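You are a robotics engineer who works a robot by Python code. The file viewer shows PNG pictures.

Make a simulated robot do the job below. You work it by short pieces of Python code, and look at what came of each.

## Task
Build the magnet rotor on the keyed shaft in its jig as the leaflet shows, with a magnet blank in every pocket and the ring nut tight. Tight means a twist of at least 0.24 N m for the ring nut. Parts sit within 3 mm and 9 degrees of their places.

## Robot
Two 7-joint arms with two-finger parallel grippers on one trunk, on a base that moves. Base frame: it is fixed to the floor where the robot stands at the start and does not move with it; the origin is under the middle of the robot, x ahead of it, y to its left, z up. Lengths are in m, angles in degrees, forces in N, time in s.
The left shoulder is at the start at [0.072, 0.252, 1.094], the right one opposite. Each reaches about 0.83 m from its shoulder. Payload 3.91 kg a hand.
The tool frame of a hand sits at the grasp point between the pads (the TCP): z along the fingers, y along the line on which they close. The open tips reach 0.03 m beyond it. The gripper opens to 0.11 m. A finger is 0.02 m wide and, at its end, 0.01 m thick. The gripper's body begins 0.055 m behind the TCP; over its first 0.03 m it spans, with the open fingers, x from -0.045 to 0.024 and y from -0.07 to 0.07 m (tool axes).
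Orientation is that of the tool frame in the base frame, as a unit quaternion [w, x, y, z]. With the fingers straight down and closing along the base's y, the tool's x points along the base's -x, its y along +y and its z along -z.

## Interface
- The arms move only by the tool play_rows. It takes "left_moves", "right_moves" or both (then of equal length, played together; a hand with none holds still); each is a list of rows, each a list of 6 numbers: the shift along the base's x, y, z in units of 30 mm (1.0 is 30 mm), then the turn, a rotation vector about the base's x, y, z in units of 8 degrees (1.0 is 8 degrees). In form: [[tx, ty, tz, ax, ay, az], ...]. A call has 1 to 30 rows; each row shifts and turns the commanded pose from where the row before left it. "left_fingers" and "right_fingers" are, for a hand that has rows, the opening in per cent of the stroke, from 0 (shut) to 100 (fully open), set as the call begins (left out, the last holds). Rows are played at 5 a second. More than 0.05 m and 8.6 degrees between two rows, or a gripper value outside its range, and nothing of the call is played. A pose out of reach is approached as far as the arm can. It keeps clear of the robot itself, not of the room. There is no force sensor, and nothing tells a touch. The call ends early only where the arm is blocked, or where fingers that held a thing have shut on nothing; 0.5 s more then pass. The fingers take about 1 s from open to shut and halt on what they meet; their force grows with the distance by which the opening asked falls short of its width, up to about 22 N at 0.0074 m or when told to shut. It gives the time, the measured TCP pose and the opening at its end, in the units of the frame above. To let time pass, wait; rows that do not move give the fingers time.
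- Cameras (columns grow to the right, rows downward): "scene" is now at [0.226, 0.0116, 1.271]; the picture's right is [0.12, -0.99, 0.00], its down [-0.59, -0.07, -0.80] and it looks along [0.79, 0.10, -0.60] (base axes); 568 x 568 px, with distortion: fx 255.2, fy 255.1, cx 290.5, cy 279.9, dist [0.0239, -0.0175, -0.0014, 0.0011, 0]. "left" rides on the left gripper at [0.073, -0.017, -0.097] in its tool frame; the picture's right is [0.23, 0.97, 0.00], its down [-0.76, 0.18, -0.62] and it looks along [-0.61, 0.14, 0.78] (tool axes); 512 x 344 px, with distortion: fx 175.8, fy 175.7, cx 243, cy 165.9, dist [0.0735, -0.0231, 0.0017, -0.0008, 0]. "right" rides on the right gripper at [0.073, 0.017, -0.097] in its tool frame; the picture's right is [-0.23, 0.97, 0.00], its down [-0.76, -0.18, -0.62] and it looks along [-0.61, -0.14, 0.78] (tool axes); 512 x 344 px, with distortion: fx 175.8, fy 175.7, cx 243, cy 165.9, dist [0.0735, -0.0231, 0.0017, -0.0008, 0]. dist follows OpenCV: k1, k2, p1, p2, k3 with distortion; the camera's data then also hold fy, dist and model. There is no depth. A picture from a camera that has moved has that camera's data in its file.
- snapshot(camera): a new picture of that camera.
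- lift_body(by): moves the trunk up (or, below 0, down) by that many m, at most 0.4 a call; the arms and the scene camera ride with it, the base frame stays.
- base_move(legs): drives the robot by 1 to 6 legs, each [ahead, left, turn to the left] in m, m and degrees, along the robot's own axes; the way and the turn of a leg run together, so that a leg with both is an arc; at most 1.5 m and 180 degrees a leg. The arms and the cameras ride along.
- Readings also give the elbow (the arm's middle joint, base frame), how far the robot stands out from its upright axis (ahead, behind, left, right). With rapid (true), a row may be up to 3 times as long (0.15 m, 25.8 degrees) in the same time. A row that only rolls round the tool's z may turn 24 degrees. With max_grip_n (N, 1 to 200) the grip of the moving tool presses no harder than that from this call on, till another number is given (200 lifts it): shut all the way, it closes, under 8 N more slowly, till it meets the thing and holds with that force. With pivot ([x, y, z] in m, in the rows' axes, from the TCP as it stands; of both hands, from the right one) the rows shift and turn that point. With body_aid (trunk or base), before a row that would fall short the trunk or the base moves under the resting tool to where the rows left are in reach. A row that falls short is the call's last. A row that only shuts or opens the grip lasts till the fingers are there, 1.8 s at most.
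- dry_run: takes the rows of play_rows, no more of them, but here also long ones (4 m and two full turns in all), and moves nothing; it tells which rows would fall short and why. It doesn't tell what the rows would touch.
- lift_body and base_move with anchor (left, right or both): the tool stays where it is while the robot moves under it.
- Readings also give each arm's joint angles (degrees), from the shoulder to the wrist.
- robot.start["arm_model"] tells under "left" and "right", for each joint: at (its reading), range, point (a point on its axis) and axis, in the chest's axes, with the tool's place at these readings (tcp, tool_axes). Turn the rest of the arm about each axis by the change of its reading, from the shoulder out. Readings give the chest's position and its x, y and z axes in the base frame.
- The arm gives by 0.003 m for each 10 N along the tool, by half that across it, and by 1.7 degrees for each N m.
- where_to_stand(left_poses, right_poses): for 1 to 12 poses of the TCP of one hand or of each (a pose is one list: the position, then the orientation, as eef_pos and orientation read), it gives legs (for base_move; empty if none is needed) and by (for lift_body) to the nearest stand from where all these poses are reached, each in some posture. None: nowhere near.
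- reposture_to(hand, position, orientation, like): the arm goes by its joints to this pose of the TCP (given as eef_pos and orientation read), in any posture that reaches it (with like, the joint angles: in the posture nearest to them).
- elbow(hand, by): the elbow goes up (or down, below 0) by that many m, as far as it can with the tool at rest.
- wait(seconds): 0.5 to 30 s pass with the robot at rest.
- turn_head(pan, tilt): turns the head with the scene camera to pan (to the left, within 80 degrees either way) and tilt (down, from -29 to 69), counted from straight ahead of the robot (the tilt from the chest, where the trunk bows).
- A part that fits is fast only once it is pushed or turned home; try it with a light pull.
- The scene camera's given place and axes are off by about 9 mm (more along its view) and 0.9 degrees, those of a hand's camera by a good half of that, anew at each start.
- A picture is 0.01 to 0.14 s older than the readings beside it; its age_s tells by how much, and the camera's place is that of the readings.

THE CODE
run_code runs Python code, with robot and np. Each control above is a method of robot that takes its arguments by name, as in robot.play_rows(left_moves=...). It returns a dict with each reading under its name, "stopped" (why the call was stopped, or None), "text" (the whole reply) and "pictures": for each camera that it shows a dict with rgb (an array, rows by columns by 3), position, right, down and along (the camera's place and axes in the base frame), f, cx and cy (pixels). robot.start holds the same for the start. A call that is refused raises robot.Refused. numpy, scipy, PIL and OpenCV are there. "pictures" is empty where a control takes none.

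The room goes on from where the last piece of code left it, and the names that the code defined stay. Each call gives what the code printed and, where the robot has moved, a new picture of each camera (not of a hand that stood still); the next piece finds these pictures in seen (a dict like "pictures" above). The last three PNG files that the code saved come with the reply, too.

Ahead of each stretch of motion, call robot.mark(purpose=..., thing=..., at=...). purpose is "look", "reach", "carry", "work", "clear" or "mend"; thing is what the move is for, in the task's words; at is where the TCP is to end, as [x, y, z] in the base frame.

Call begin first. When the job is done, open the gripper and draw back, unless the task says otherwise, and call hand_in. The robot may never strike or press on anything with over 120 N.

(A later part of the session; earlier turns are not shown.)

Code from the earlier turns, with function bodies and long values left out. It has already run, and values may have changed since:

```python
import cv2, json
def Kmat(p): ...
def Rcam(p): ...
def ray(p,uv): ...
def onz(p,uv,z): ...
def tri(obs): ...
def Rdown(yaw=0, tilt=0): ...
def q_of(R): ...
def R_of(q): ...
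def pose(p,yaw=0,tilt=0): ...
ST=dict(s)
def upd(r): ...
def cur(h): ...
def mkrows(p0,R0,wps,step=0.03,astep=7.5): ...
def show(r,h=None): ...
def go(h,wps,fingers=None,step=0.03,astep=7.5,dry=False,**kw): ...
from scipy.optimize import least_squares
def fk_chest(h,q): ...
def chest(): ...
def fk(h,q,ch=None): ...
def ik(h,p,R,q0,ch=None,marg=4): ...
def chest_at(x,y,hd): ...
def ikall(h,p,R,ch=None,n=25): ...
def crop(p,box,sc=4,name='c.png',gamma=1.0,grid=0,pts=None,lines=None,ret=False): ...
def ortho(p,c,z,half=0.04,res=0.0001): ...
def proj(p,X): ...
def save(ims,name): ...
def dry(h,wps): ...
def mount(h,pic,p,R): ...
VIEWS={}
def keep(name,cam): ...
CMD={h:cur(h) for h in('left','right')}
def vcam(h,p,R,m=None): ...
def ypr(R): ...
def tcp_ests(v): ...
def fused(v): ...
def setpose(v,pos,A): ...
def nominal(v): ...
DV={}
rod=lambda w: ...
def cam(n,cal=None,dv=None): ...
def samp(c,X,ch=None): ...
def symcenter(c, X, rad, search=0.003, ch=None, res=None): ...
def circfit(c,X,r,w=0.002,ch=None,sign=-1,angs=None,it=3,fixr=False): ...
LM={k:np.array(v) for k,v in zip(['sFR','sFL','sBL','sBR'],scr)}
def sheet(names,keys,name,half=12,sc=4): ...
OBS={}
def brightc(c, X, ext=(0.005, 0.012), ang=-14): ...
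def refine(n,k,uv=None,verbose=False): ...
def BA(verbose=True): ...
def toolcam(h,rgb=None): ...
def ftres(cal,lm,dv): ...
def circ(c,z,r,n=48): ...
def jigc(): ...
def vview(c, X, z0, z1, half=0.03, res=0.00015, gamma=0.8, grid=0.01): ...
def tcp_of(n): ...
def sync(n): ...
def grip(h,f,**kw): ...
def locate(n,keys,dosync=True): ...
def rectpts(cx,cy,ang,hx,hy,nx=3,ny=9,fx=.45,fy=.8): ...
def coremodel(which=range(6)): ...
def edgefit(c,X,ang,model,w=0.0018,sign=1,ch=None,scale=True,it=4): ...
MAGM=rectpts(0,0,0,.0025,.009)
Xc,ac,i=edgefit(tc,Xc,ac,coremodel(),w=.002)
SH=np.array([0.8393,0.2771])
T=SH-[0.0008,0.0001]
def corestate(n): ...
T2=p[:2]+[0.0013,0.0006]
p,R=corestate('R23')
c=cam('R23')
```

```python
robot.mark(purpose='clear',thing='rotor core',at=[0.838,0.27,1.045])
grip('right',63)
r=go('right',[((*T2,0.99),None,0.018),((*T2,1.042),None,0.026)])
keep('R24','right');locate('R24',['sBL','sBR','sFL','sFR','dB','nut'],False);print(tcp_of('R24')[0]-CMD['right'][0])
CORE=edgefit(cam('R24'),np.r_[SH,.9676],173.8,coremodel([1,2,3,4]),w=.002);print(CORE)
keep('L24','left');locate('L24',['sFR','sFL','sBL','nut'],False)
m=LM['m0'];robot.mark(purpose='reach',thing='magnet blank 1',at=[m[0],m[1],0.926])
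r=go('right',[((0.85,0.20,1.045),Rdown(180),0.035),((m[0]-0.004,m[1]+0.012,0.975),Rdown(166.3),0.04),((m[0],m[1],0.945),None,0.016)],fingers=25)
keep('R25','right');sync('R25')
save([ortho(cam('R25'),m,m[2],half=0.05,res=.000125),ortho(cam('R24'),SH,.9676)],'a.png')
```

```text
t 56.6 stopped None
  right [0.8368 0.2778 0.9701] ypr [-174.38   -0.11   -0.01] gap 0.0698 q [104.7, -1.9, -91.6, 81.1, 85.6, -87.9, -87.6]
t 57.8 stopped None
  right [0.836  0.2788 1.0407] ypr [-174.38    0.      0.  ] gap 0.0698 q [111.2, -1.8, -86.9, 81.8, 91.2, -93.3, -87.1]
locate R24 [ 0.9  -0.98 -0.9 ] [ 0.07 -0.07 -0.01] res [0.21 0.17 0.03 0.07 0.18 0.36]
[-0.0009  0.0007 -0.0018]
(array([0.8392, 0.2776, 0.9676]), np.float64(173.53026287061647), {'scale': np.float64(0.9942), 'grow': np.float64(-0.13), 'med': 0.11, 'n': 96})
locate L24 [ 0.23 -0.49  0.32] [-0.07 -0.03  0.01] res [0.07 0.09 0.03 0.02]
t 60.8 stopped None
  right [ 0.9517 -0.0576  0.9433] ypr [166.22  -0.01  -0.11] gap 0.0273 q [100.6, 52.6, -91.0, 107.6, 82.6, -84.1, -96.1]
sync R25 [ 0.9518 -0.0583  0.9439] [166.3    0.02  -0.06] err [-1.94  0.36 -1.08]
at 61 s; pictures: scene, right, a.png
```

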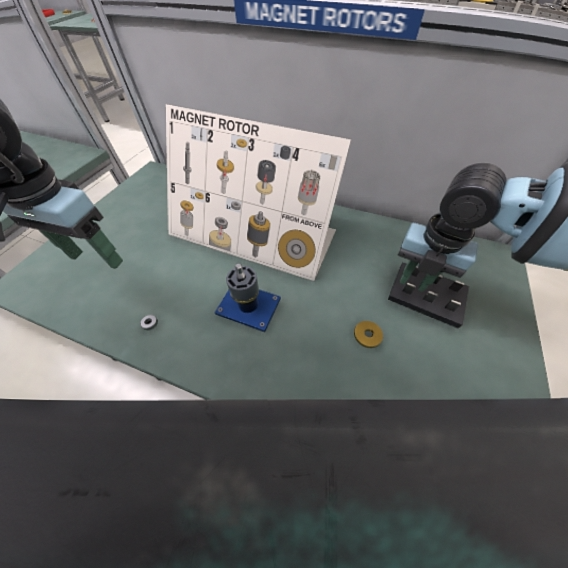

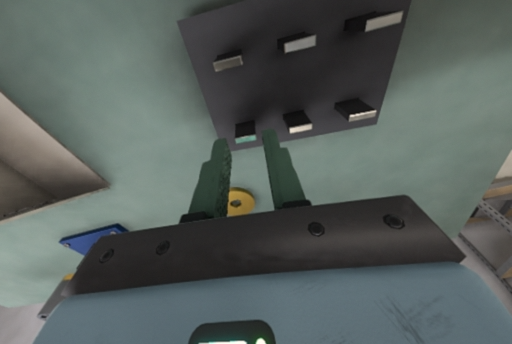

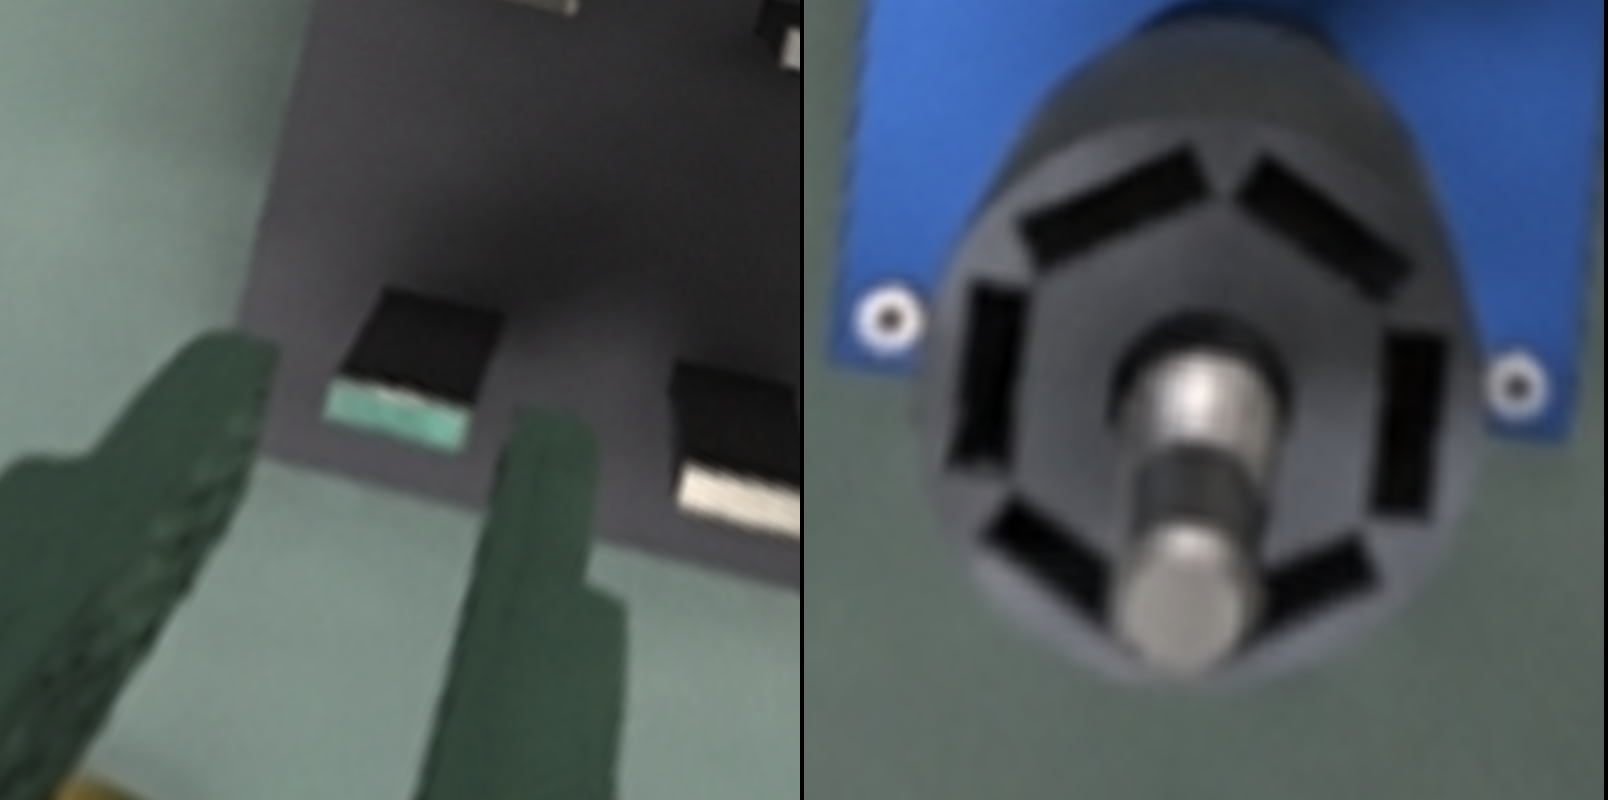

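```python
def magfit(c,X,ang=-14,w=.002): return edgefit(c,X,ang,MAGM,sign=-1,w=w,ch=[0,1,0])
for k in['m%d'%i for i in range(6)]:
    X,a,i=magfit(cam('R25'),LM[k],w=.0025);print(k,X,round(a,1),i);OBS[('R25',k)]=proj(cam('R25'),X)[0]
BA(False);print({k:LM[k] for k in LM if k[0]=='m'})
p,R=tcp_of('R25');print(p,ypr(R))
def halfsync(n,g=0.6):
    h=VIEWS[n]['cam'];p,R=tcp_of(n);e=p-CMD[h][0];print('err',(e*1000).round(2),'ypr',ypr(R).round(2),'cmd',ypr(CMD[h][1]).round(2));CMD[h]=(CMD[h][0]+g*e,CMD[h][1])
CMD['right']=(p+[0.0005,0,0],Rdown(166.3))
m=LM['m0'];r=go('right',[((m[0],m[1],m[2]+0.021),None,0.009)])
keep('R26','right');p,R=tcp_of('R26');rel=R.inv().apply(m-p);print(rel)
X,a,i=magfit(toolcam('right',VIEWS['R26']['rgb']),rel,0);print(X,a,i)
if abs(X[1])<0.0012:
    grip('right',0);keep('R27','right');print(magfit(toolcam('right',VIEWS['R27']['rgb']),X,0))
    save([crop(VIEWS[n],(215,100,280,170),10,ret=True,gamma=.7) for n in['R26','R27']],'a.png')
```

```text
m0 [ 0.9522 -0.0582  0.9058] -14.3 {'scale': np.float64(0.9462), 'grow': np.float64(0.22), 'med': 0.069, 'n': 24}
m1 [ 0.9409 -0.1023  0.9058] -13.9 {'scale': np.float64(0.9601), 'grow': np.float64(0.06), 'med': 0.071, 'n': 24}
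m2 [ 0.9323 -0.1464  0.9058] -14.9 {'scale': np.float64(1.2668), 'grow': np.float64(-2.33), 'med': 0.143, 'n': 24}
m3 [ 1.0065 -0.0718  0.9058] -13.5 {'scale': np.float64(1.0295), 'grow': np.float64(0.03), 'med': 0.054, 'n': 24}
m4 [ 0.9957 -0.1155  0.9058] -15.0 {'scale': np.float64(1.0062), 'grow': np.float64(0.0), 'med': 0.041, 'n': 24}
m5 [ 0.9848 -0.1596  0.9058] -14.1 {'scale': np.float64(1.0089), 'grow': np.float64(0.05), 'med': 0.073, 'n': 24}
chi2 130.3849218216495 dof 259
scene [ 0.97  2.49 -2.65] [0.54 0.36 0.01] +- [0.9  1.56 0.62] [0.19 0.11 0.09]
left [-1.28  6.15  4.6 ] [0.11 0.01 0.02] +- [0.18 0.24 0.27] [0.08 0.05 0.05]
right [-3.03 -2.99  2.55] [-0.16  0.51 -0.47] +- [0.22 0.29 0.26] [0.09 0.06 0.05]
jig [0.8387 0.2773 0.8717] 0.09976036425799926 0.0697657881026109
{'m0': array([ 0.9533, -0.0585,  0.9064]), 'm1': array([ 0.9423, -0.1024,  0.9065]), 'm2': array([ 0.9319, -0.1464,  0.9064]), 'm3': array([ 1.0075, -0.0721,  0.9065]), 'm4': array([ 0.9968, -0.1158,  0.9065]), 'm5': array([ 0.9859, -0.1596,  0.9065])}
[ 0.9525 -0.0583  0.9441] [166.2688   0.0634  -0.0494]
t 61.6 stopped None
  right [ 0.952  -0.0588  0.9268] ypr [166.22   0.1   -0.13] gap 0.0273 q [98.9, 52.3, -91.5, 106.9, 81.1, -82.5, -96.2]
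[ 0.0015 -0.0004  0.0212]
[-0.      0.0001  0.0212] 0.441527117986962 {'scale': np.float64(0.8913), 'grow': np.float64(0.48), 'med': 0.068, 'n': 24}
t 62.2 stopped None
  right [ 0.9518 -0.0589  0.9268] ypr [166.22   0.1   -0.13] gap 0.0171 q [98.9, 52.3, -91.5, 106.9, 81.0, -82.5, -96.2]
(array([0.0003, 0.0002, 0.0212]), np.float64(-0.16218129561838762), {'scale': np.float64(0.6942), 'grow': np.float64(1.02), 'med': 0.07, 'n': 24})
at 62 s; pictures: scene, right, a.png
```

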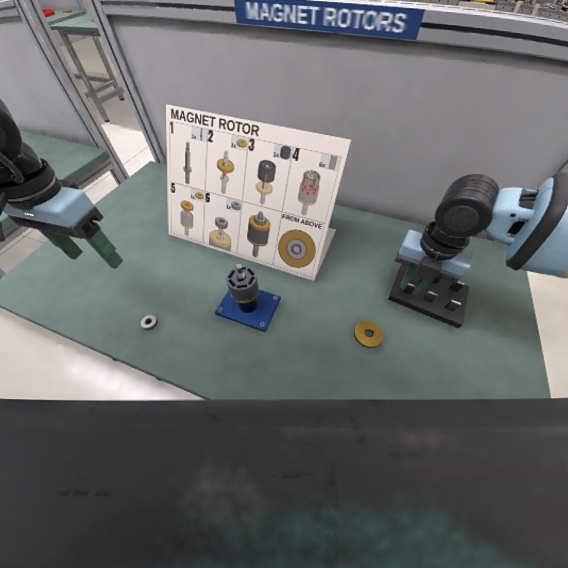

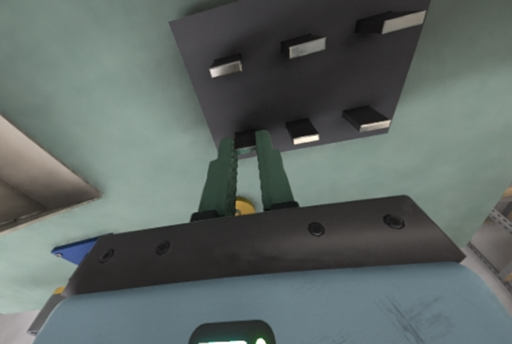

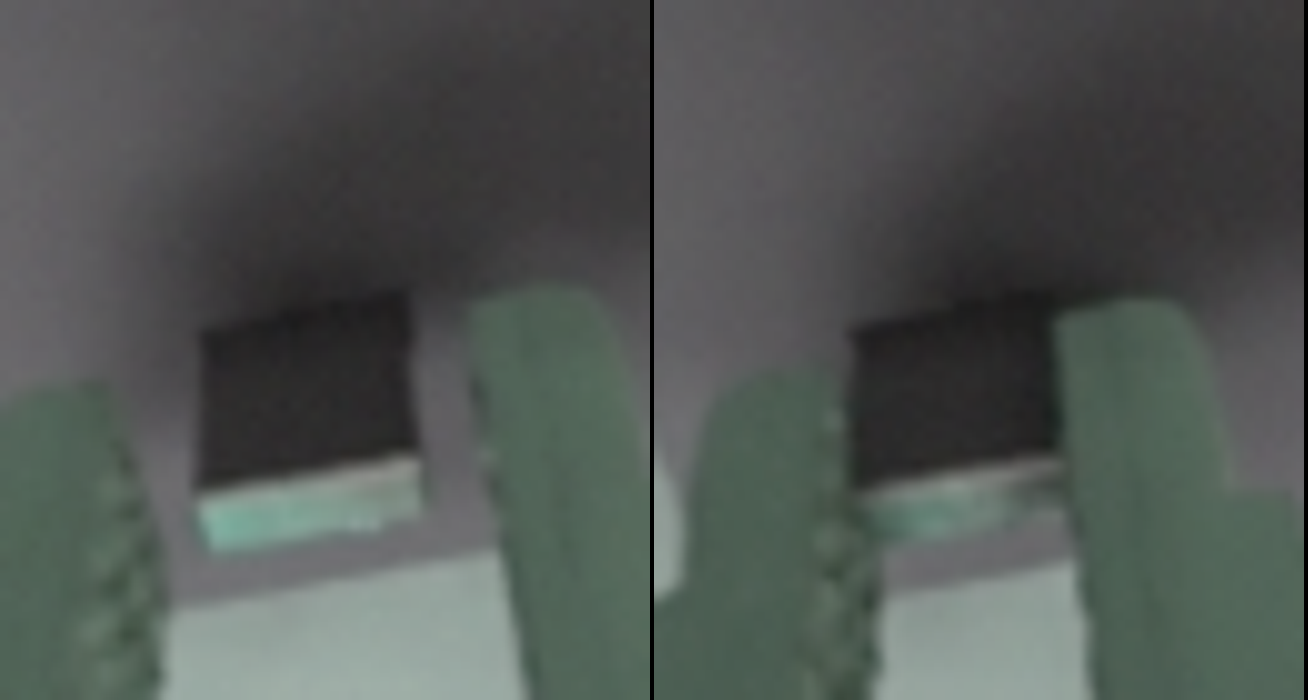

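```python
OBS.pop(('R25','m2'))
def magfit(c,X,ang=-14,w=.002,ch=[0,1,0]):
    X=np.array(X,float);a=np.radians(ang);e1=np.array([np.cos(a),np.sin(a),0]);e2=np.array([-e1[1],e1[0],0])
    P,N=MAGM;P3=P[:,:1]*e1+P[:,1:]*e2;N3=N[:,:1]*e1+N[:,1:]*e2
    D=np.array([u*e1+v*e2 for u in np.arange(-.003,.0031,.0005) for v in np.arange(-.002,.0021,.0005)])
    G=X+D[:,None,:]+P3[None];sc=np.clip(samp(c,G-N3*.0008,ch)-samp(c,G+N3*.0008,ch),-30,30).sum(1)
    return edgefit(c,X+D[sc.argmax()],ang,MAGM,sign=-1,w=.0012,ch=ch,scale=False)
for n in['R25','R26']:
  for k in['m%d'%i for i in range(6)]:
    X,a,i=magfit(cam(n),LM[k]);print(k,X,round(a,1),i);OBS[(n,k)]=proj(cam(n),X)[0]
BA(False);print({k:LM[k] for k in LM if k[0]=='m'})
for n in['R16','R20','R21','R22','R23','R24','R25','R26']:print(n,(DV[n][:3]*1000).round(2),np.degrees(DV[n][3:]).round(2),{k:round(float(np.linalg.norm(proj(cam(n),LM[k])[0]-OBS[(m,k)])),2) for m,k in OBS if m==n})
p,R=tcp_of('R26');rel=R.inv().apply(LM['m0']-p);print(rel,ypr(R))
CORE=edgefit(cam('R24'),np.r_[SH,.9678],173.8,coremodel([1,2,3,4]),w=.002);print(CORE)
```

```text
m0 [ 0.9532 -0.0588  0.9064] -14.4 {'scale': np.float64(1.0), 'grow': np.float64(0.04), 'med': 0.101, 'n': 24}
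m1 [ 0.9421 -0.1024  0.9065] -14.0 {'scale': np.float64(1.0), 'grow': np.float64(-0.11), 'med': 0.122, 'n': 24}
m2 [ 0.9317 -0.1461  0.9064] -14.0 {'scale': np.float64(1.0), 'grow': np.float64(0.13), 'med': 0.069, 'n': 24}
m3 [ 1.0075 -0.0721  0.9065] -13.6 {'scale': np.float64(1.0), 'grow': np.float64(0.14), 'med': 0.071, 'n': 24}
m4 [ 0.9967 -0.1157  0.9065] -15.0 {'scale': np.float64(1.0), 'grow': np.float64(0.04), 'med': 0.029, 'n': 24}
m5 [ 0.9859 -0.1597  0.9065] -13.8 {'scale': np.float64(1.0), 'grow': np.float64(0.11), 'med': 0.04, 'n': 24}
m0 [ 0.9515 -0.0592  0.9064] -14.2 {'scale': np.float64(1.0), 'grow': np.float64(0.18), 'med': 0.063, 'n': 24}
m1 [ 0.9407 -0.1024  0.9065] -13.7 {'scale': np.float64(1.0), 'grow': np.float64(-0.08), 'med': 0.092, 'n': 24}
m2 [ 0.9304 -0.1458  0.9064] -13.7 {'scale': np.float64(1.0), 'grow': np.float64(0.13), 'med': 0.113, 'n': 24}
m3 [ 1.006  -0.0722  0.9065] -13.2 {'scale': np.float64(1.0), 'grow': np.float64(-0.11), 'med': 0.068, 'n': 24}
m4 [ 0.9951 -0.1155  0.9065] -14.3 {'scale': np.float64(1.0), 'grow': np.float64(0.04), 'med': 0.03, 'n': 24}
m5 [ 0.9844 -0.1592  0.9065] -13.5 {'scale': np.float64(1.0), 'grow': np.float64(0.02), 'med': 0.031, 'n': 24}
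chi2 126.15032550929772 dof 271
scene [ 1.1   2.75 -2.75] [0.57 0.35 0.04] +- [0.89 1.56 0.62] [0.19 0.11 0.09]
left [-1.25  6.15  4.56] [ 0.09 -0.01  0.04] +- [0.18 0.24 0.26] [0.08 0.05 0.05]
right [-3.03 -3.07  2.39] [-0.18  0.5  -0.46] +- [0.21 0.28 0.26] [0.09 0.06 0.05]
jig [0.8387 0.2772 0.8718] 0.09976246036982313 0.06976854119517742
{'m0': array([ 0.9529, -0.0589,  0.9066]), 'm1': array([ 0.942 , -0.1024,  0.9066]), 'm2': array([ 0.9315, -0.1461,  0.9066]), 'm3': array([ 1.0073, -0.0722,  0.9066]), 'm4': array([ 0.9965, -0.1158,  0.9066]), 'm5': array([ 0.9857, -0.1595,  0.9066])}
R16 [-0.13  0.27 -0.14] [0.02 0.01 0.01] {'core': 0.15, 'm2': 0.09, 'm3': 0.25, 'm4': 0.35, 'm5': 0.18}
R20 [-0.61  0.49 -0.07] [-0.08  0.07 -0.  ] {'sFR': 0.09, 'sFL': 0.04, 'sBL': 0.06, 'sBR': 0.12, 'dB': 0.09, 'nut': 0.21}
R21 [ 0.48 -0.11  1.03] [-0.03  0.01  0.01] {'sBL': 0.07, 'sBR': 0.02, 'dB': 0.07, 'nut': 0.15}
R22 [ 0.2  -0.28 -0.06] [ 0.01 -0.   -0.01] {'sBL': 0.08, 'sBR': 0.05, 'dB': 0.03, 'nut': 0.07}
R23 [-0.02 -0.09 -0.09] [-0.03 -0.02  0.02] {'sBL': 0.02, 'sBR': 0.05, 'dB': 0.03, 'nut': 0.05}
R24 [ 0.24 -0.81 -0.98] [ 0.06 -0.05  0.  ] {'sBL': 0.14, 'sBR': 0.1, 'sFL': 0.06, 'sFR': 0.07, 'dB': 0.13, 'nut': 0.2}
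R25 [ 0.29 -0.12 -0.03] [-0.   -0.02  0.01] {'m0': 0.13, 'm1': 0.09, 'm3': 0.06, 'm4': 0.07, 'm5': 0.08, 'm2': 0.1}
R26 [1.16 0.   0.49] [-0.02 -0.07  0.01] {'m0': 0.43, 'm1': 0.15, 'm2': 0.13, 'm3': 0.19, 'm4': 0.14, 'm5': 0.1}
[-0.      0.0003  0.0214] [166.292    0.1418  -0.1189]
(array([0.8388, 0.2777, 0.9678]), np.float64(173.5227686069669), {'scale': np.float64(0.9951), 'grow': np.float64(-0.13), 'med': 0.106, 'n': 96})
at 62 s; pictures: none, as the robot has not moved
```

```python
RP=0.0211;ZC=0.9679;CC=CORE[0][:2].copy();CA=CORE[1]
def pocket(i):
    ph=(CA+30+60*i)%360;return CC+RP*np.array([np.cos(np.radians(ph)),np.sin(np.radians(ph))]),ph
print([pocket(i) for i in range(6)])
PK,ph=pocket(3);halfsync('R26',0.5)
robot.mark(purpose='carry',thing='magnet blank 1',at=[*PK,1.0])
p0=CMD['right'][0]
r=go('right',[(p0+[0,0,0.02],None,0.01),(p0+[-0.003,0.012,0.055],None,0.035),((PK[0]+0.025,PK[1]-0.03,1.055),Rdown(ph+175),0.04),((*PK,1.043),Rdown(ph+180),0.015)])
keep('R28','right');keep('L28','left');keep('S28','scene');locate('R28',['sBL','sBR','dB'],False);p,R=tcp_of('R28');print(p-CMD['right'][0],ypr(R))
def box(c,hx,hy,z0,z1): 
    q=[(c[0]+a*hx,c[1]+b*hy) for a,b in[(1,1),(1,-1),(-1,-1),(-1,1)]];return np.array([(*x,z) for z in(z0,z1) for x in q])
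tc=toolcam('right',VIEWS['R28']['rgb'])
save([crop(tc,(200,75,295,185),9,ret=True,gamma=.7,pts=proj(tc,box((0,0),.0025,.009,.0214,.0604))),crop(VIEWS['S28'],(210,220,285,320),9,ret=True,gamma=.7)],'a.png')
```

```text
[(array([0.8195, 0.2692]), np.float64(203.5227686069669)), (array([0.8364, 0.2567]), np.float64(263.5227686069669)), (array([0.8558, 0.2651]), np.float64(323.5227686069669)), (array([0.8581, 0.2861]), np.float64(23.522768606966906)), (array([0.8412, 0.2986]), np.float64(83.5227686069669)), (array([0.8218, 0.2902]), np.float64(143.5227686069669))]
err [-0.32 -0.11  0.55] ypr [166.29   0.14  -0.12] cmd [166.3   0.    0. ]
t 65.7 stopped None
  right [0.8577 0.2864 1.0434] ypr [-156.46    0.      0.  ] gap 0.0171 q [110.7, -3.5, -86.2, 75.2, 90.4, -93.9, -109.7]
locate R28 [-0.49  0.3   0.05] [ 0.03  0.04 -0.01] res [0.02 0.05 0.  ]
[-0.0004  0.0003  0.0007] [-156.595     0.0024   -0.0505]
at 66 s; pictures: scene, right, a.png
```

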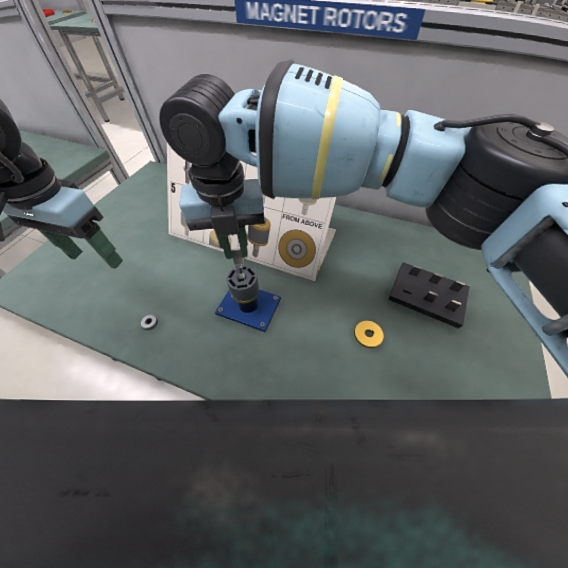

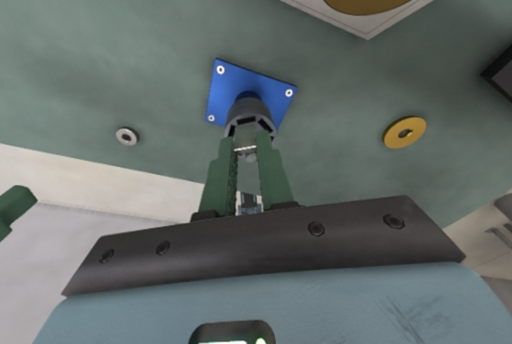

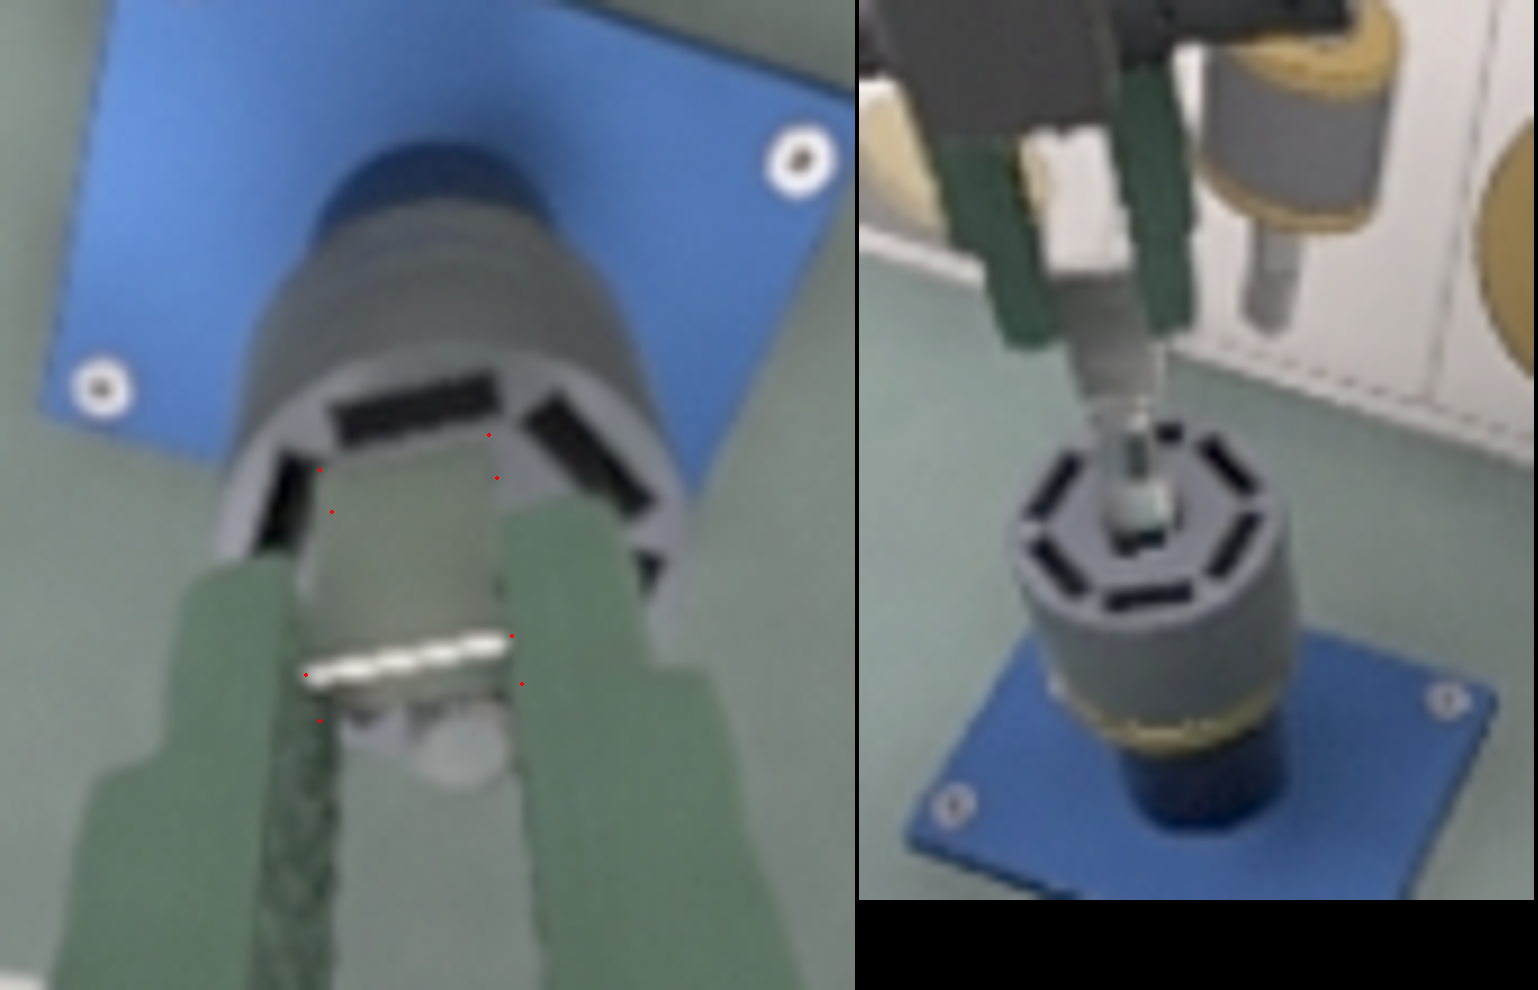

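```python
MB=np.array([0,0,0.0604])
def pockerr(n,i,lms):
    locate(n,lms,False);c=cam(n);PKi,ph=pocket(i)
    # keep only pocket edges that magnet and fingers do not hide
    P,N=coremodel([(i-1)%6,i,(i+1)%6] if USEW is None else USEW);a=np.radians(CA);M=np.array([[np.cos(a),-np.sin(a)],[np.sin(a),np.cos(a)]])
    uv=proj(c,np.c_[P@M.T+CC,np.full(len(P),ZC)])
    poly=np.array([(215,200),(218,136),(231,133),(232.5,124.5),(257,120),(258,128),(270,126),(282,200)],np.float32)
    ok=np.array([cv2.pointPolygonTest(poly,(float(u),float(v)),False)<0 for u,v in uv])
    p,R=tcp_of(n);b=p+R.apply(MB);e0=R.inv().apply(np.r_[PKi,ZC]-b)*1000
    print('tcp-cmd',((p-CMD['right'][0])*1000).round(2),'ypr',ypr(R).round(2),'pocket-magnet (tool) by map',e0.round(2))
    if ok.sum()>15:
        X,an,inf=edgefit(c,np.r_[CC,ZC],CA,(P[ok],N[ok]),w=.0016,scale=False);ph2=np.radians(an+30+60*i);Pm=X+RP*np.array([np.cos(ph2),np.sin(ph2),0])
        print('  core',X,round(an,2),inf,'direct',(R.inv().apply(Pm-b)*1000).round(2));return 0.5*(Pm+np.r_[PKi,ZC])-b
    return np.r_[PKi,ZC]-b
USEW=None
e=pockerr('R28',3,['sBL','sBR','sFL','dB','nut'])
r=go('right',[(CMD['right'][0]+e+[0,0,0.0015],None,0.007)])
keep('R29','right');e=pockerr('R29',3,['sBL','sBR','sFL','dB','nut'])
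def insview(n,i):
    keep('Lx','left');keep('Sx','scene');tc=toolcam('right',VIEWS[n]['rgb']);PKi,ph=pocket(i);a=np.radians(ph);e1=np.array([np.cos(a),np.sin(a),0]);e2=np.array([-e1[1],e1[0],0])
    pk=[np.r_[PKi,ZC]+u*.003*e1+v*.0095*e2 for u,v in[(1,1),(1,-1),(-1,-1),(-1,1),(1,1)]]
    save([crop(tc,(210,100,285,175),9,ret=True,gamma=.7,pts=proj(cam(n),pk)),crop(VIEWS['Sx'],(215,235,275,310),9,ret=True,gamma=.7),crop(VIEWS['Lx'],(0,85,60,160),9,ret=True,gamma=.7).rotate(-90,expand=True)],'a.png')
insview('R29',3)
```

```text
locate R28 [-0.48  0.36  0.06] [ 0.02  0.04 -0.02] res [0.05 0.05 0.13 0.01 0.03]
tcp-cmd [-0.39  0.38  0.76] ypr [-156.6     0.     -0.04] pocket-magnet (tool) by map [ 0.21  0.56 15.46]
  core [0.8385 0.2772 0.9679] 173.51 {'scale': np.float64(1.0), 'grow': np.float64(-0.11), 'med': 0.053, 'n': 38} direct [-0.27  0.86 15.46]
t 66.4 stopped None
  right [0.8584 0.2864 1.029 ] ypr [-156.46   -0.11   -0.02] gap 0.0171 q [109.2, -3.3, -87.0, 75.6, 89.3, -92.8, -109.7]
locate R29 [-0.53 -0.12 -0.01] [ 0.01  0.04 -0.11] res [0.13 0.02 0.09 0.04 0.22]
tcp-cmd [-0.17  0.66  0.17] ypr [-156.64   -0.11   -0.07] pocket-magnet (tool) by map [0.05 0.06 0.92]
at 66 s; pictures: scene, right, a.png
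```

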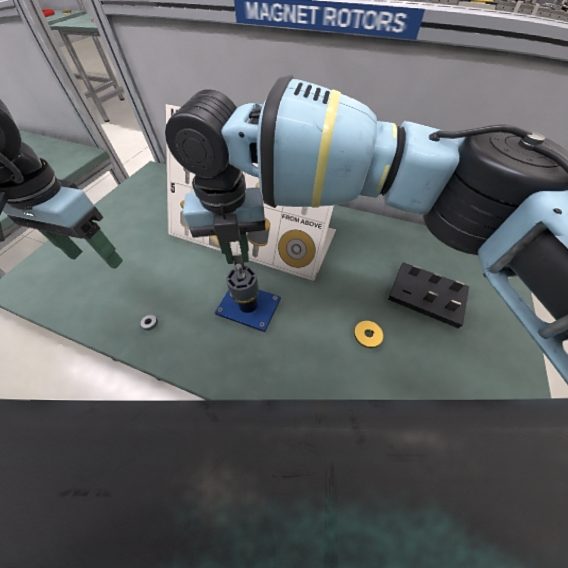

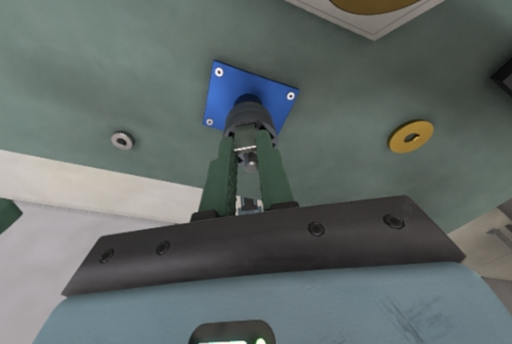

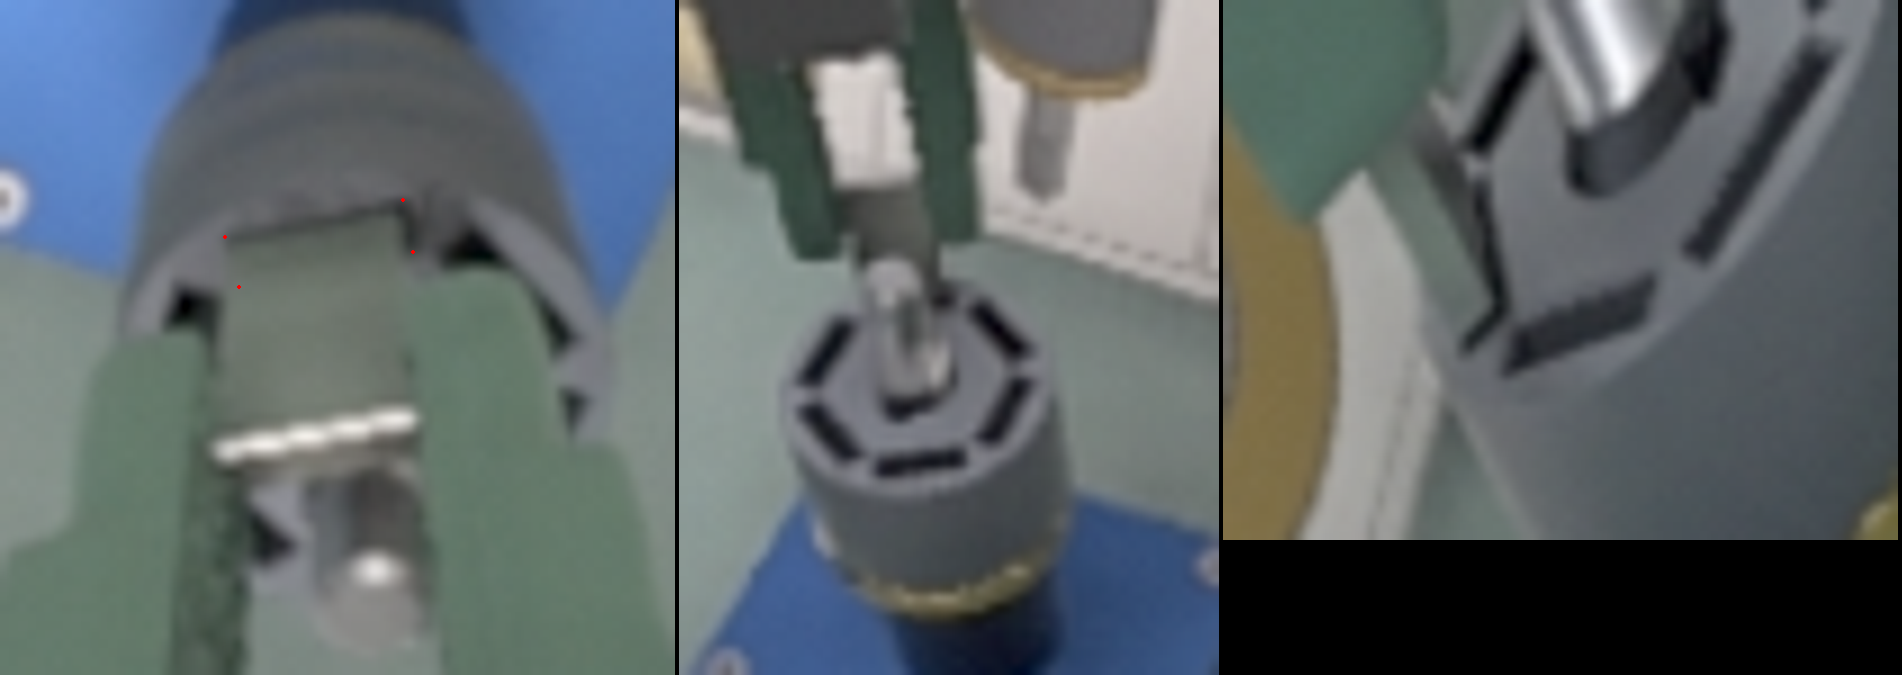

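```python
def magtop(n):
    # x of the top's near edge in the hand, as a check for slip
    tc=toolcam('right',VIEWS[n]['rgb']);xs=np.linspace(-.006,.012,181);G=np.stack(np.broadcast_arrays(xs[:,None],np.linspace(-.006,.006,25)[None,:],0.0214),-1)
    I=samp(tc,G).mean(1);return round(xs[I.argmax()]*1000,2),round(I.max()-np.median(I))
print(magtop('R28'),magtop('R29'))
r=go('right',[(CMD['right'][0]+[0,0,-0.006],None,0.002)])
keep('R30','right');e=pockerr('R30',3,['sBL','sBR','sFL','dB','nut']);print(magtop('R30'))
insview('R30',3)
if e[2]>0.0038 and abs(magtop('R30')[0]-magtop('R29')[0])<0.5:
    p=CMD['right'][0];r=go('right',[((p[0],p[1],0.9995),None,0.005)])
    keep('R31','right');e=pockerr('R31',3,['sBL','sBR','dB','nut']);print(magtop('R31'));insview('R31',3)
```

```text
(np.float64(2.2), 120) (np.float64(2.2), 131)
t 67.2 stopped None
  right [0.8581 0.2847 1.0222] ypr [-156.46   -0.11   -0.02] gap 0.0171 q [108.7, -3.3, -87.4, 75.7, 88.9, -92.4, -109.6]
locate R30 [-0.22  0.25  0.23] [-0.02  0.02 -0.1 ] res [0.06 0.04 0.   0.04 0.16]
tcp-cmd [-0.46  0.37  0.45] ypr [-156.61   -0.09   -0.05] pocket-magnet (tool) by map [ 0.39 -0.13 -4.8 ]
(np.float64(2.2), 131)
t 68.4 stopped None
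  right [0.8575 0.2861 0.9999] ypr [-156.46    0.      0.  ] gap 0.0171 q [107.2, -3.2, -89.7, 75.8, 88.0, -89.9, -109.5]
locate R31 [-0.44 -0.01  1.44] [ 0.03  0.11 -0.02] res [0.05 0.04 0.06 0.22]
tcp-cmd [-1.4   0.12  2.52] ypr [-156.59   -0.11   -0.08] pocket-magnet (tool) by map [  1.33   0.01 -26.28]
(np.float64(2.1), 139)
at 68 s; pictures: scene, right, a.png
```

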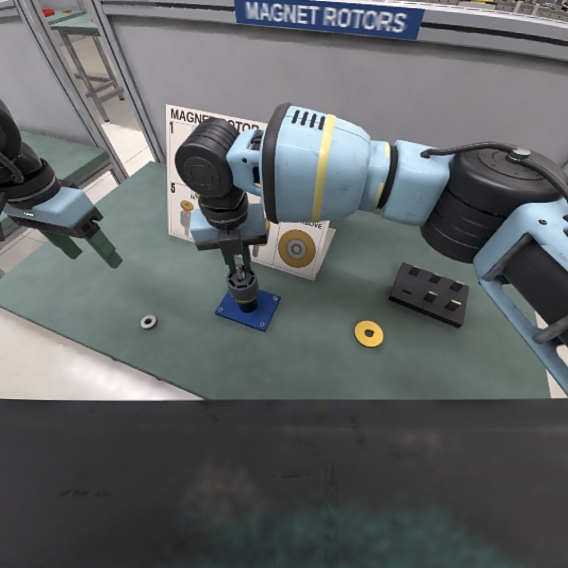

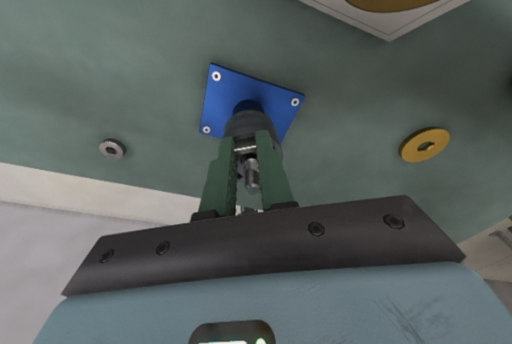

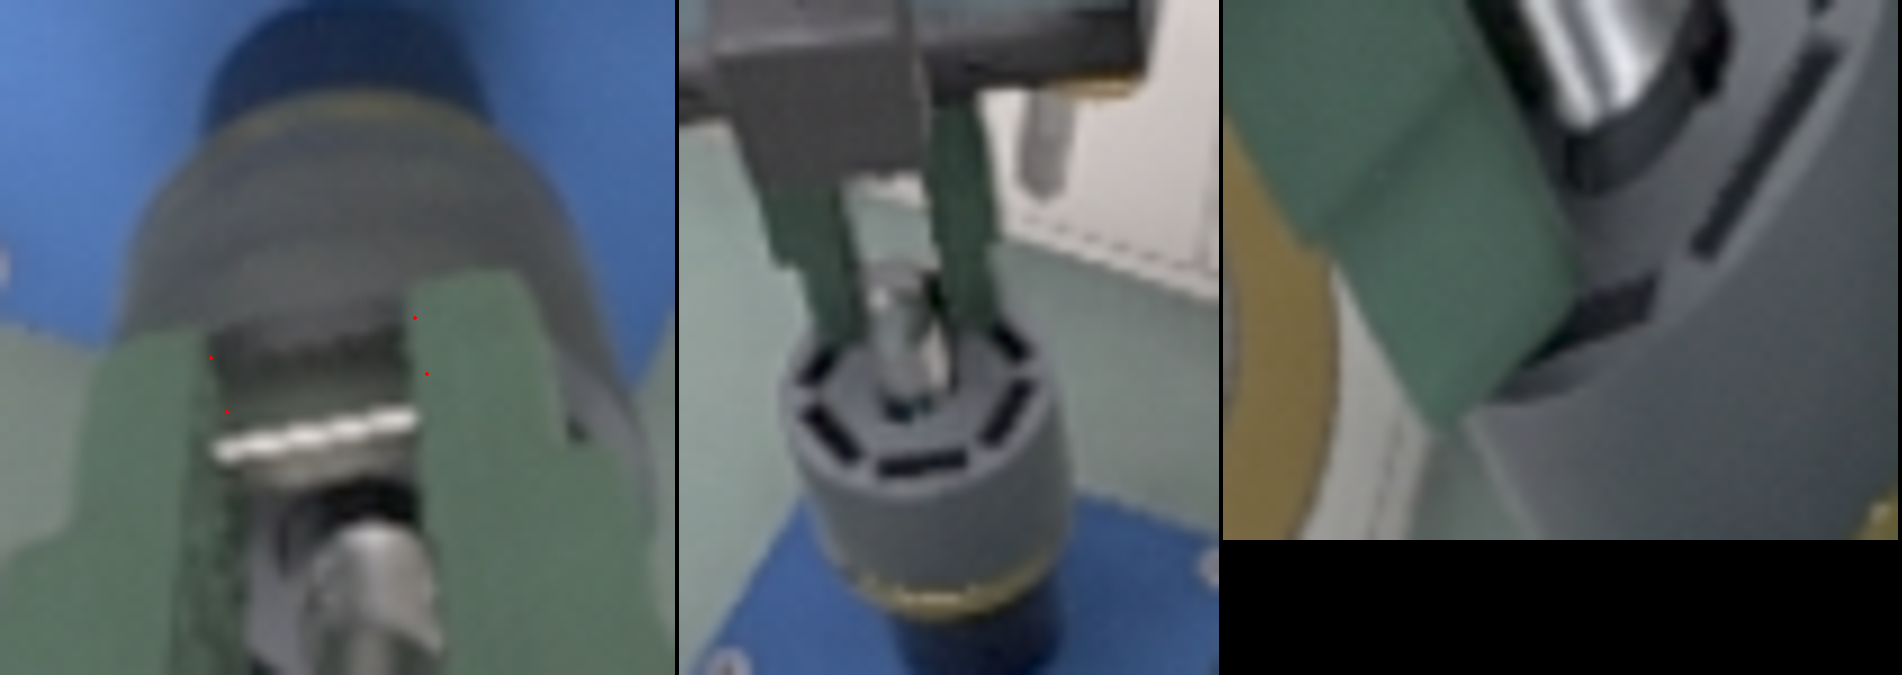

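```python
robot.mark(purpose='clear',thing='magnet blank 1',at=[*PK,1.04])
grip('right',25)
keep('R32','right');e=pockerr('R32',3,['sBL','sBR','dB','nut']);insview('R32',3)
```

```text
t 69.4 stopped None
  right [0.8563 0.2859 0.9998] ypr [-156.57    0.09    0.14] gap 0.0268 q [107.2, -3.5, -89.7, 75.5, 88.0, -90.0, -109.6]
locate R32 [ 0.73 -0.17  0.7 ] [0.04 0.01 0.  ] res [0.16 0.1  0.07 0.26]
tcp-cmd [-1.24  0.72  1.1 ] ypr [-156.58    0.03    0.05] pocket-magnet (tool) by map [  0.86   0.43 -27.7 ]
at 69 s; pictures: scene, right, a.png
```

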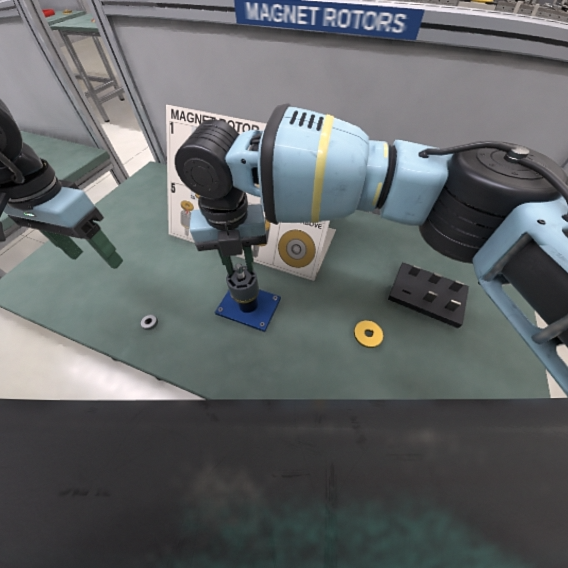

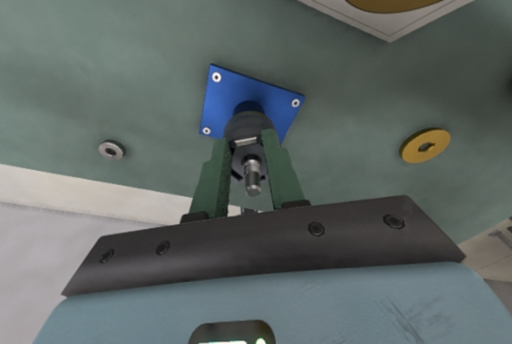

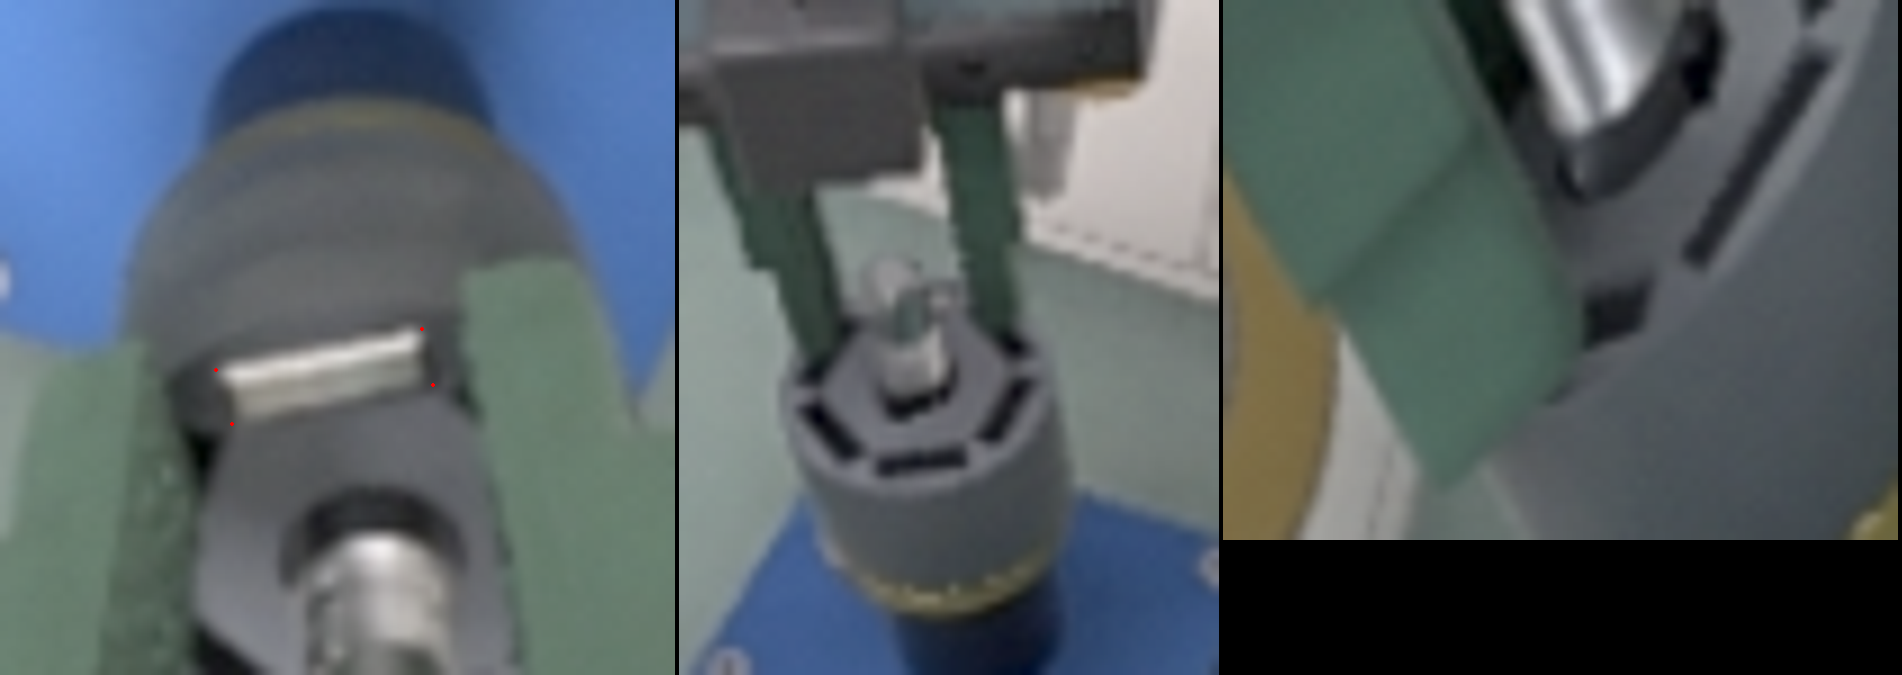

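```python
CNT=[40];LEFTM=['m1','m2','m3','m4','m5'];FILLED=[3]
def shot(h='right'):
    CNT[0]+=1;n=h[0].upper()+str(CNT[0]);keep(n,h);return n
def curyaw(h='right',near=90):
    return (ypr(CMD[h][1])[0]-near+180)%360-180+near
def trayloc(n):
    c=cam(n);ks=[]
    for k in LEFTM:
        u,v=proj(c,LM[k])[0]
        if 25<u<490 and 8<v<140:
            X,a,i=magfit(c,LM[k])
            if i['med']<0.2 and abs(a+14)<2.5: OBS[(n,k)]=proj(c,X)[0];ks.append(k)
    def f(d):
        e=(proj(cam(n,dv=d),[LM[k] for k in ks])-[OBS[(n,k)] for k in ks])/0.3
        return np.r_[e.ravel(),d/np.r_[[0.0005]*3,[0.0012]*3]]
    if ks: DV[n]=least_squares(f,np.zeros(6),x_scale=.001).x
    print('tray',ks,(DV.get(n,np.zeros(6))[:3]*1000).round(2))
def fetch(k,yaw,num):
    m=LM[k];p0=CMD['right'][0];y0=curyaw()
    robot.mark(purpose='reach',thing='magnet blank %d'%num,at=[m[0],m[1],m[2]+0.021])
    d=m[:2]-p0[:2];u=d/np.linalg.norm(d)
    r=go('right',[((p0[0],p0[1],1.04),None,0.021),((*(p0[:2]+u*0.03),1.052),Rdown(y0+0.06*(yaw-y0)),0.035),((*(m[:2]-u*0.015),0.975),Rdown(yaw),0.04),((m[0],m[1],0.945),None,0.017)],astep=8.3)
    assert not r['stopped']
    n=shot();trayloc(n);halfsync(n,0.7)
    r=go('right',[((m[0],m[1],m[2]+0.0212),None,0.009)])
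    n=shot();trayloc(n);p,R=tcp_of(n);rel=R.inv().apply(m-p)
    X,a,i=magfit(toolcam('right',VIEWS[n]['rgb']),rel,0);print('rel',rel,X,a,i)
    assert abs(X[1])<0.0015 and abs(X[0])<0.003 and abs(X[2]-0.0214)<0.002
    grip('right',0);assert 0.016<ST['right_finger_gap']<0.0185
    LEFTM.remove(k);MB[:]=[X[0],0,X[2]+0.039];print('MB',MB)
def corefit():
    n=shot('left');locate(n,['sFL','sBL','sFR','nut'],False);c=cam(n);out=[]
    for cc in[c]:
        P,N=coremodel([i for i in range(6) if i not in FILLED and i in(3,4,5,0)]);a=np.radians(CA);M=np.array([[np.cos(a),-np.sin(a)],[np.sin(a),np.cos(a)]])
        uv=proj(cc,np.c_[P@M.T+CC,np.full(len(P),ZC)]);ok=uv[:,0]>4
        print('left core',edgefit(cc,np.r_[CC,ZC],CA,(P[ok],N[ok]),w=.0018,scale=False))
def carry(i,yaw,num):
    PK,ph=pocket(i);p0=CMD['right'][0];y0=curyaw();R=Rdown(yaw);T=np.r_[PK,ZC]-R.apply(MB)
    robot.mark(purpose='carry',thing='magnet blank %d'%num,at=[T[0],T[1],1.0])
    d=T[:2]-p0[:2];u=d/np.linalg.norm(d);far=np.cos(np.radians(ph))*u[0]+np.sin(np.radians(ph))*u[1]>-0.5
    w=[(p0+[0,0,0.02],None,0.01),(p0+[*(u*0.012),0.055],None,0.04)]
    if far: w+=[((*(T[:2]-u*0.055),1.078),Rdown(yaw-0.05*(yaw-y0)),0.04),((*(T[:2]),1.074),R,0.028),(T+[0,0,0.015],None,0.016)]
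    else: w+=[((*(T[:2]-u*0.03),1.058),Rdown(yaw-0.05*(yaw-y0)),0.04),(T+[0,0,0.015],R,0.017)]
    r=go('right',w,astep=8.3);assert not r['stopped']
    n=shot();return n
def vislm(n):
    c=cam(n);out=[];poly=np.array([(0,344),(0,200),(195,200),(208,125),(222,85),(275,80),(292,120),(305,190),(512,180),(512,344)],np.float32)
    for k in['sFR','sFL','sBL','sBR','dB','nut']:
        if k in GONE: continue
        u,v=proj(c,LM[k])[0];mg=6 if k[0]=='s' else 25
        ang=np.degrees(np.arccos((LM[k]-c['position'])@c['along']/np.linalg.norm(LM[k]-c['position'])))
        if ang<58 and mg<u<512-mg and mg<v and cv2.pointPolygonTest(poly,(float(u),float(v)),True)<-mg*.7: out.append(k)
    return out
GONE=[]
fetch('m3',166.3,2);corefit()
n=carry(2,143.5,2);e=pockerr(n,2,vislm(n));print(magtop(n));insview(n,2)
```

```text
t 72.7 stopped None
  right [ 1.0064 -0.0712  0.9428] ypr [166.33   0.1   -0.13] gap 0.0269 q [100.8, 49.9, -90.0, 95.0, 84.0, -84.0, -106.0]
tray ['m3', 'm4', 'm5'] [-0.05  0.21 -0.11]
err [-0.8   0.67 -2.87] ypr [166.28   0.02  -0.05] cmd [166.3   0.    0. ]
t 73.4 stopped None
  right [ 1.0074 -0.0718  0.929 ] ypr [166.33   0.11  -0.01] gap 0.0269 q [99.4, 49.5, -90.3, 94.1, 83.0, -82.6, -106.4]
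tray ['m4', 'm5'] [-0.86 -0.78  1.25]
rel [ 0.0002 -0.0003  0.0233] [ 0.0003 -0.0008  0.0233] 0.15404031700342863 {'scale': np.float64(1.0), 'grow': np.float64(-0.03), 'med': 0.092, 'n': 24}
t 74.0 stopped None
  right [ 1.0075 -0.0717  0.9292] ypr [166.33   0.11  -0.01] gap 0.0172 q [99.4, 49.5, -90.3, 94.1, 82.9, -82.6, -106.4]
MB [0.0003 0.     0.0623]
locate L43 [ 0.13 -0.33  0.29] [-0.05 -0.02  0.  ] res [0.07 0.05 0.05 0.02]
left core (array([0.8394, 0.2775, 0.9679]), np.float64(173.33141087458773), {'scale': np.float64(1.0), 'grow': np.float64(-0.37), 'med': 0.181, 'n': 47})
t 77.3 stopped None
  right [0.8569 0.2644 1.0464] ypr [143.64   0.14   0.07] gap 0.0172 q [111.2, 0.7, -86.6, 81.6, 91.4, -93.8, -47.9]
locate R44 [-0.17 -0.86 -0.17] [-0.08  0.01  0.02] res [0.06 0.05]
tcp-cmd [ 0.58 -2.44  1.36] ypr [143.68   0.17   0.13] pocket-magnet (tool) by map [-2.14 -1.81 16.36]
  core [0.8386 0.2786 0.9679] 172.21 {'scale': np.float64(1.0), 'grow': np.float64(0.42), 'med': 0.09, 'n': 30} direct [-2.88 -1.95 16.35]
(np.float64(-1.3), 123)
at 77 s; pictures: scene, right, a.png
```

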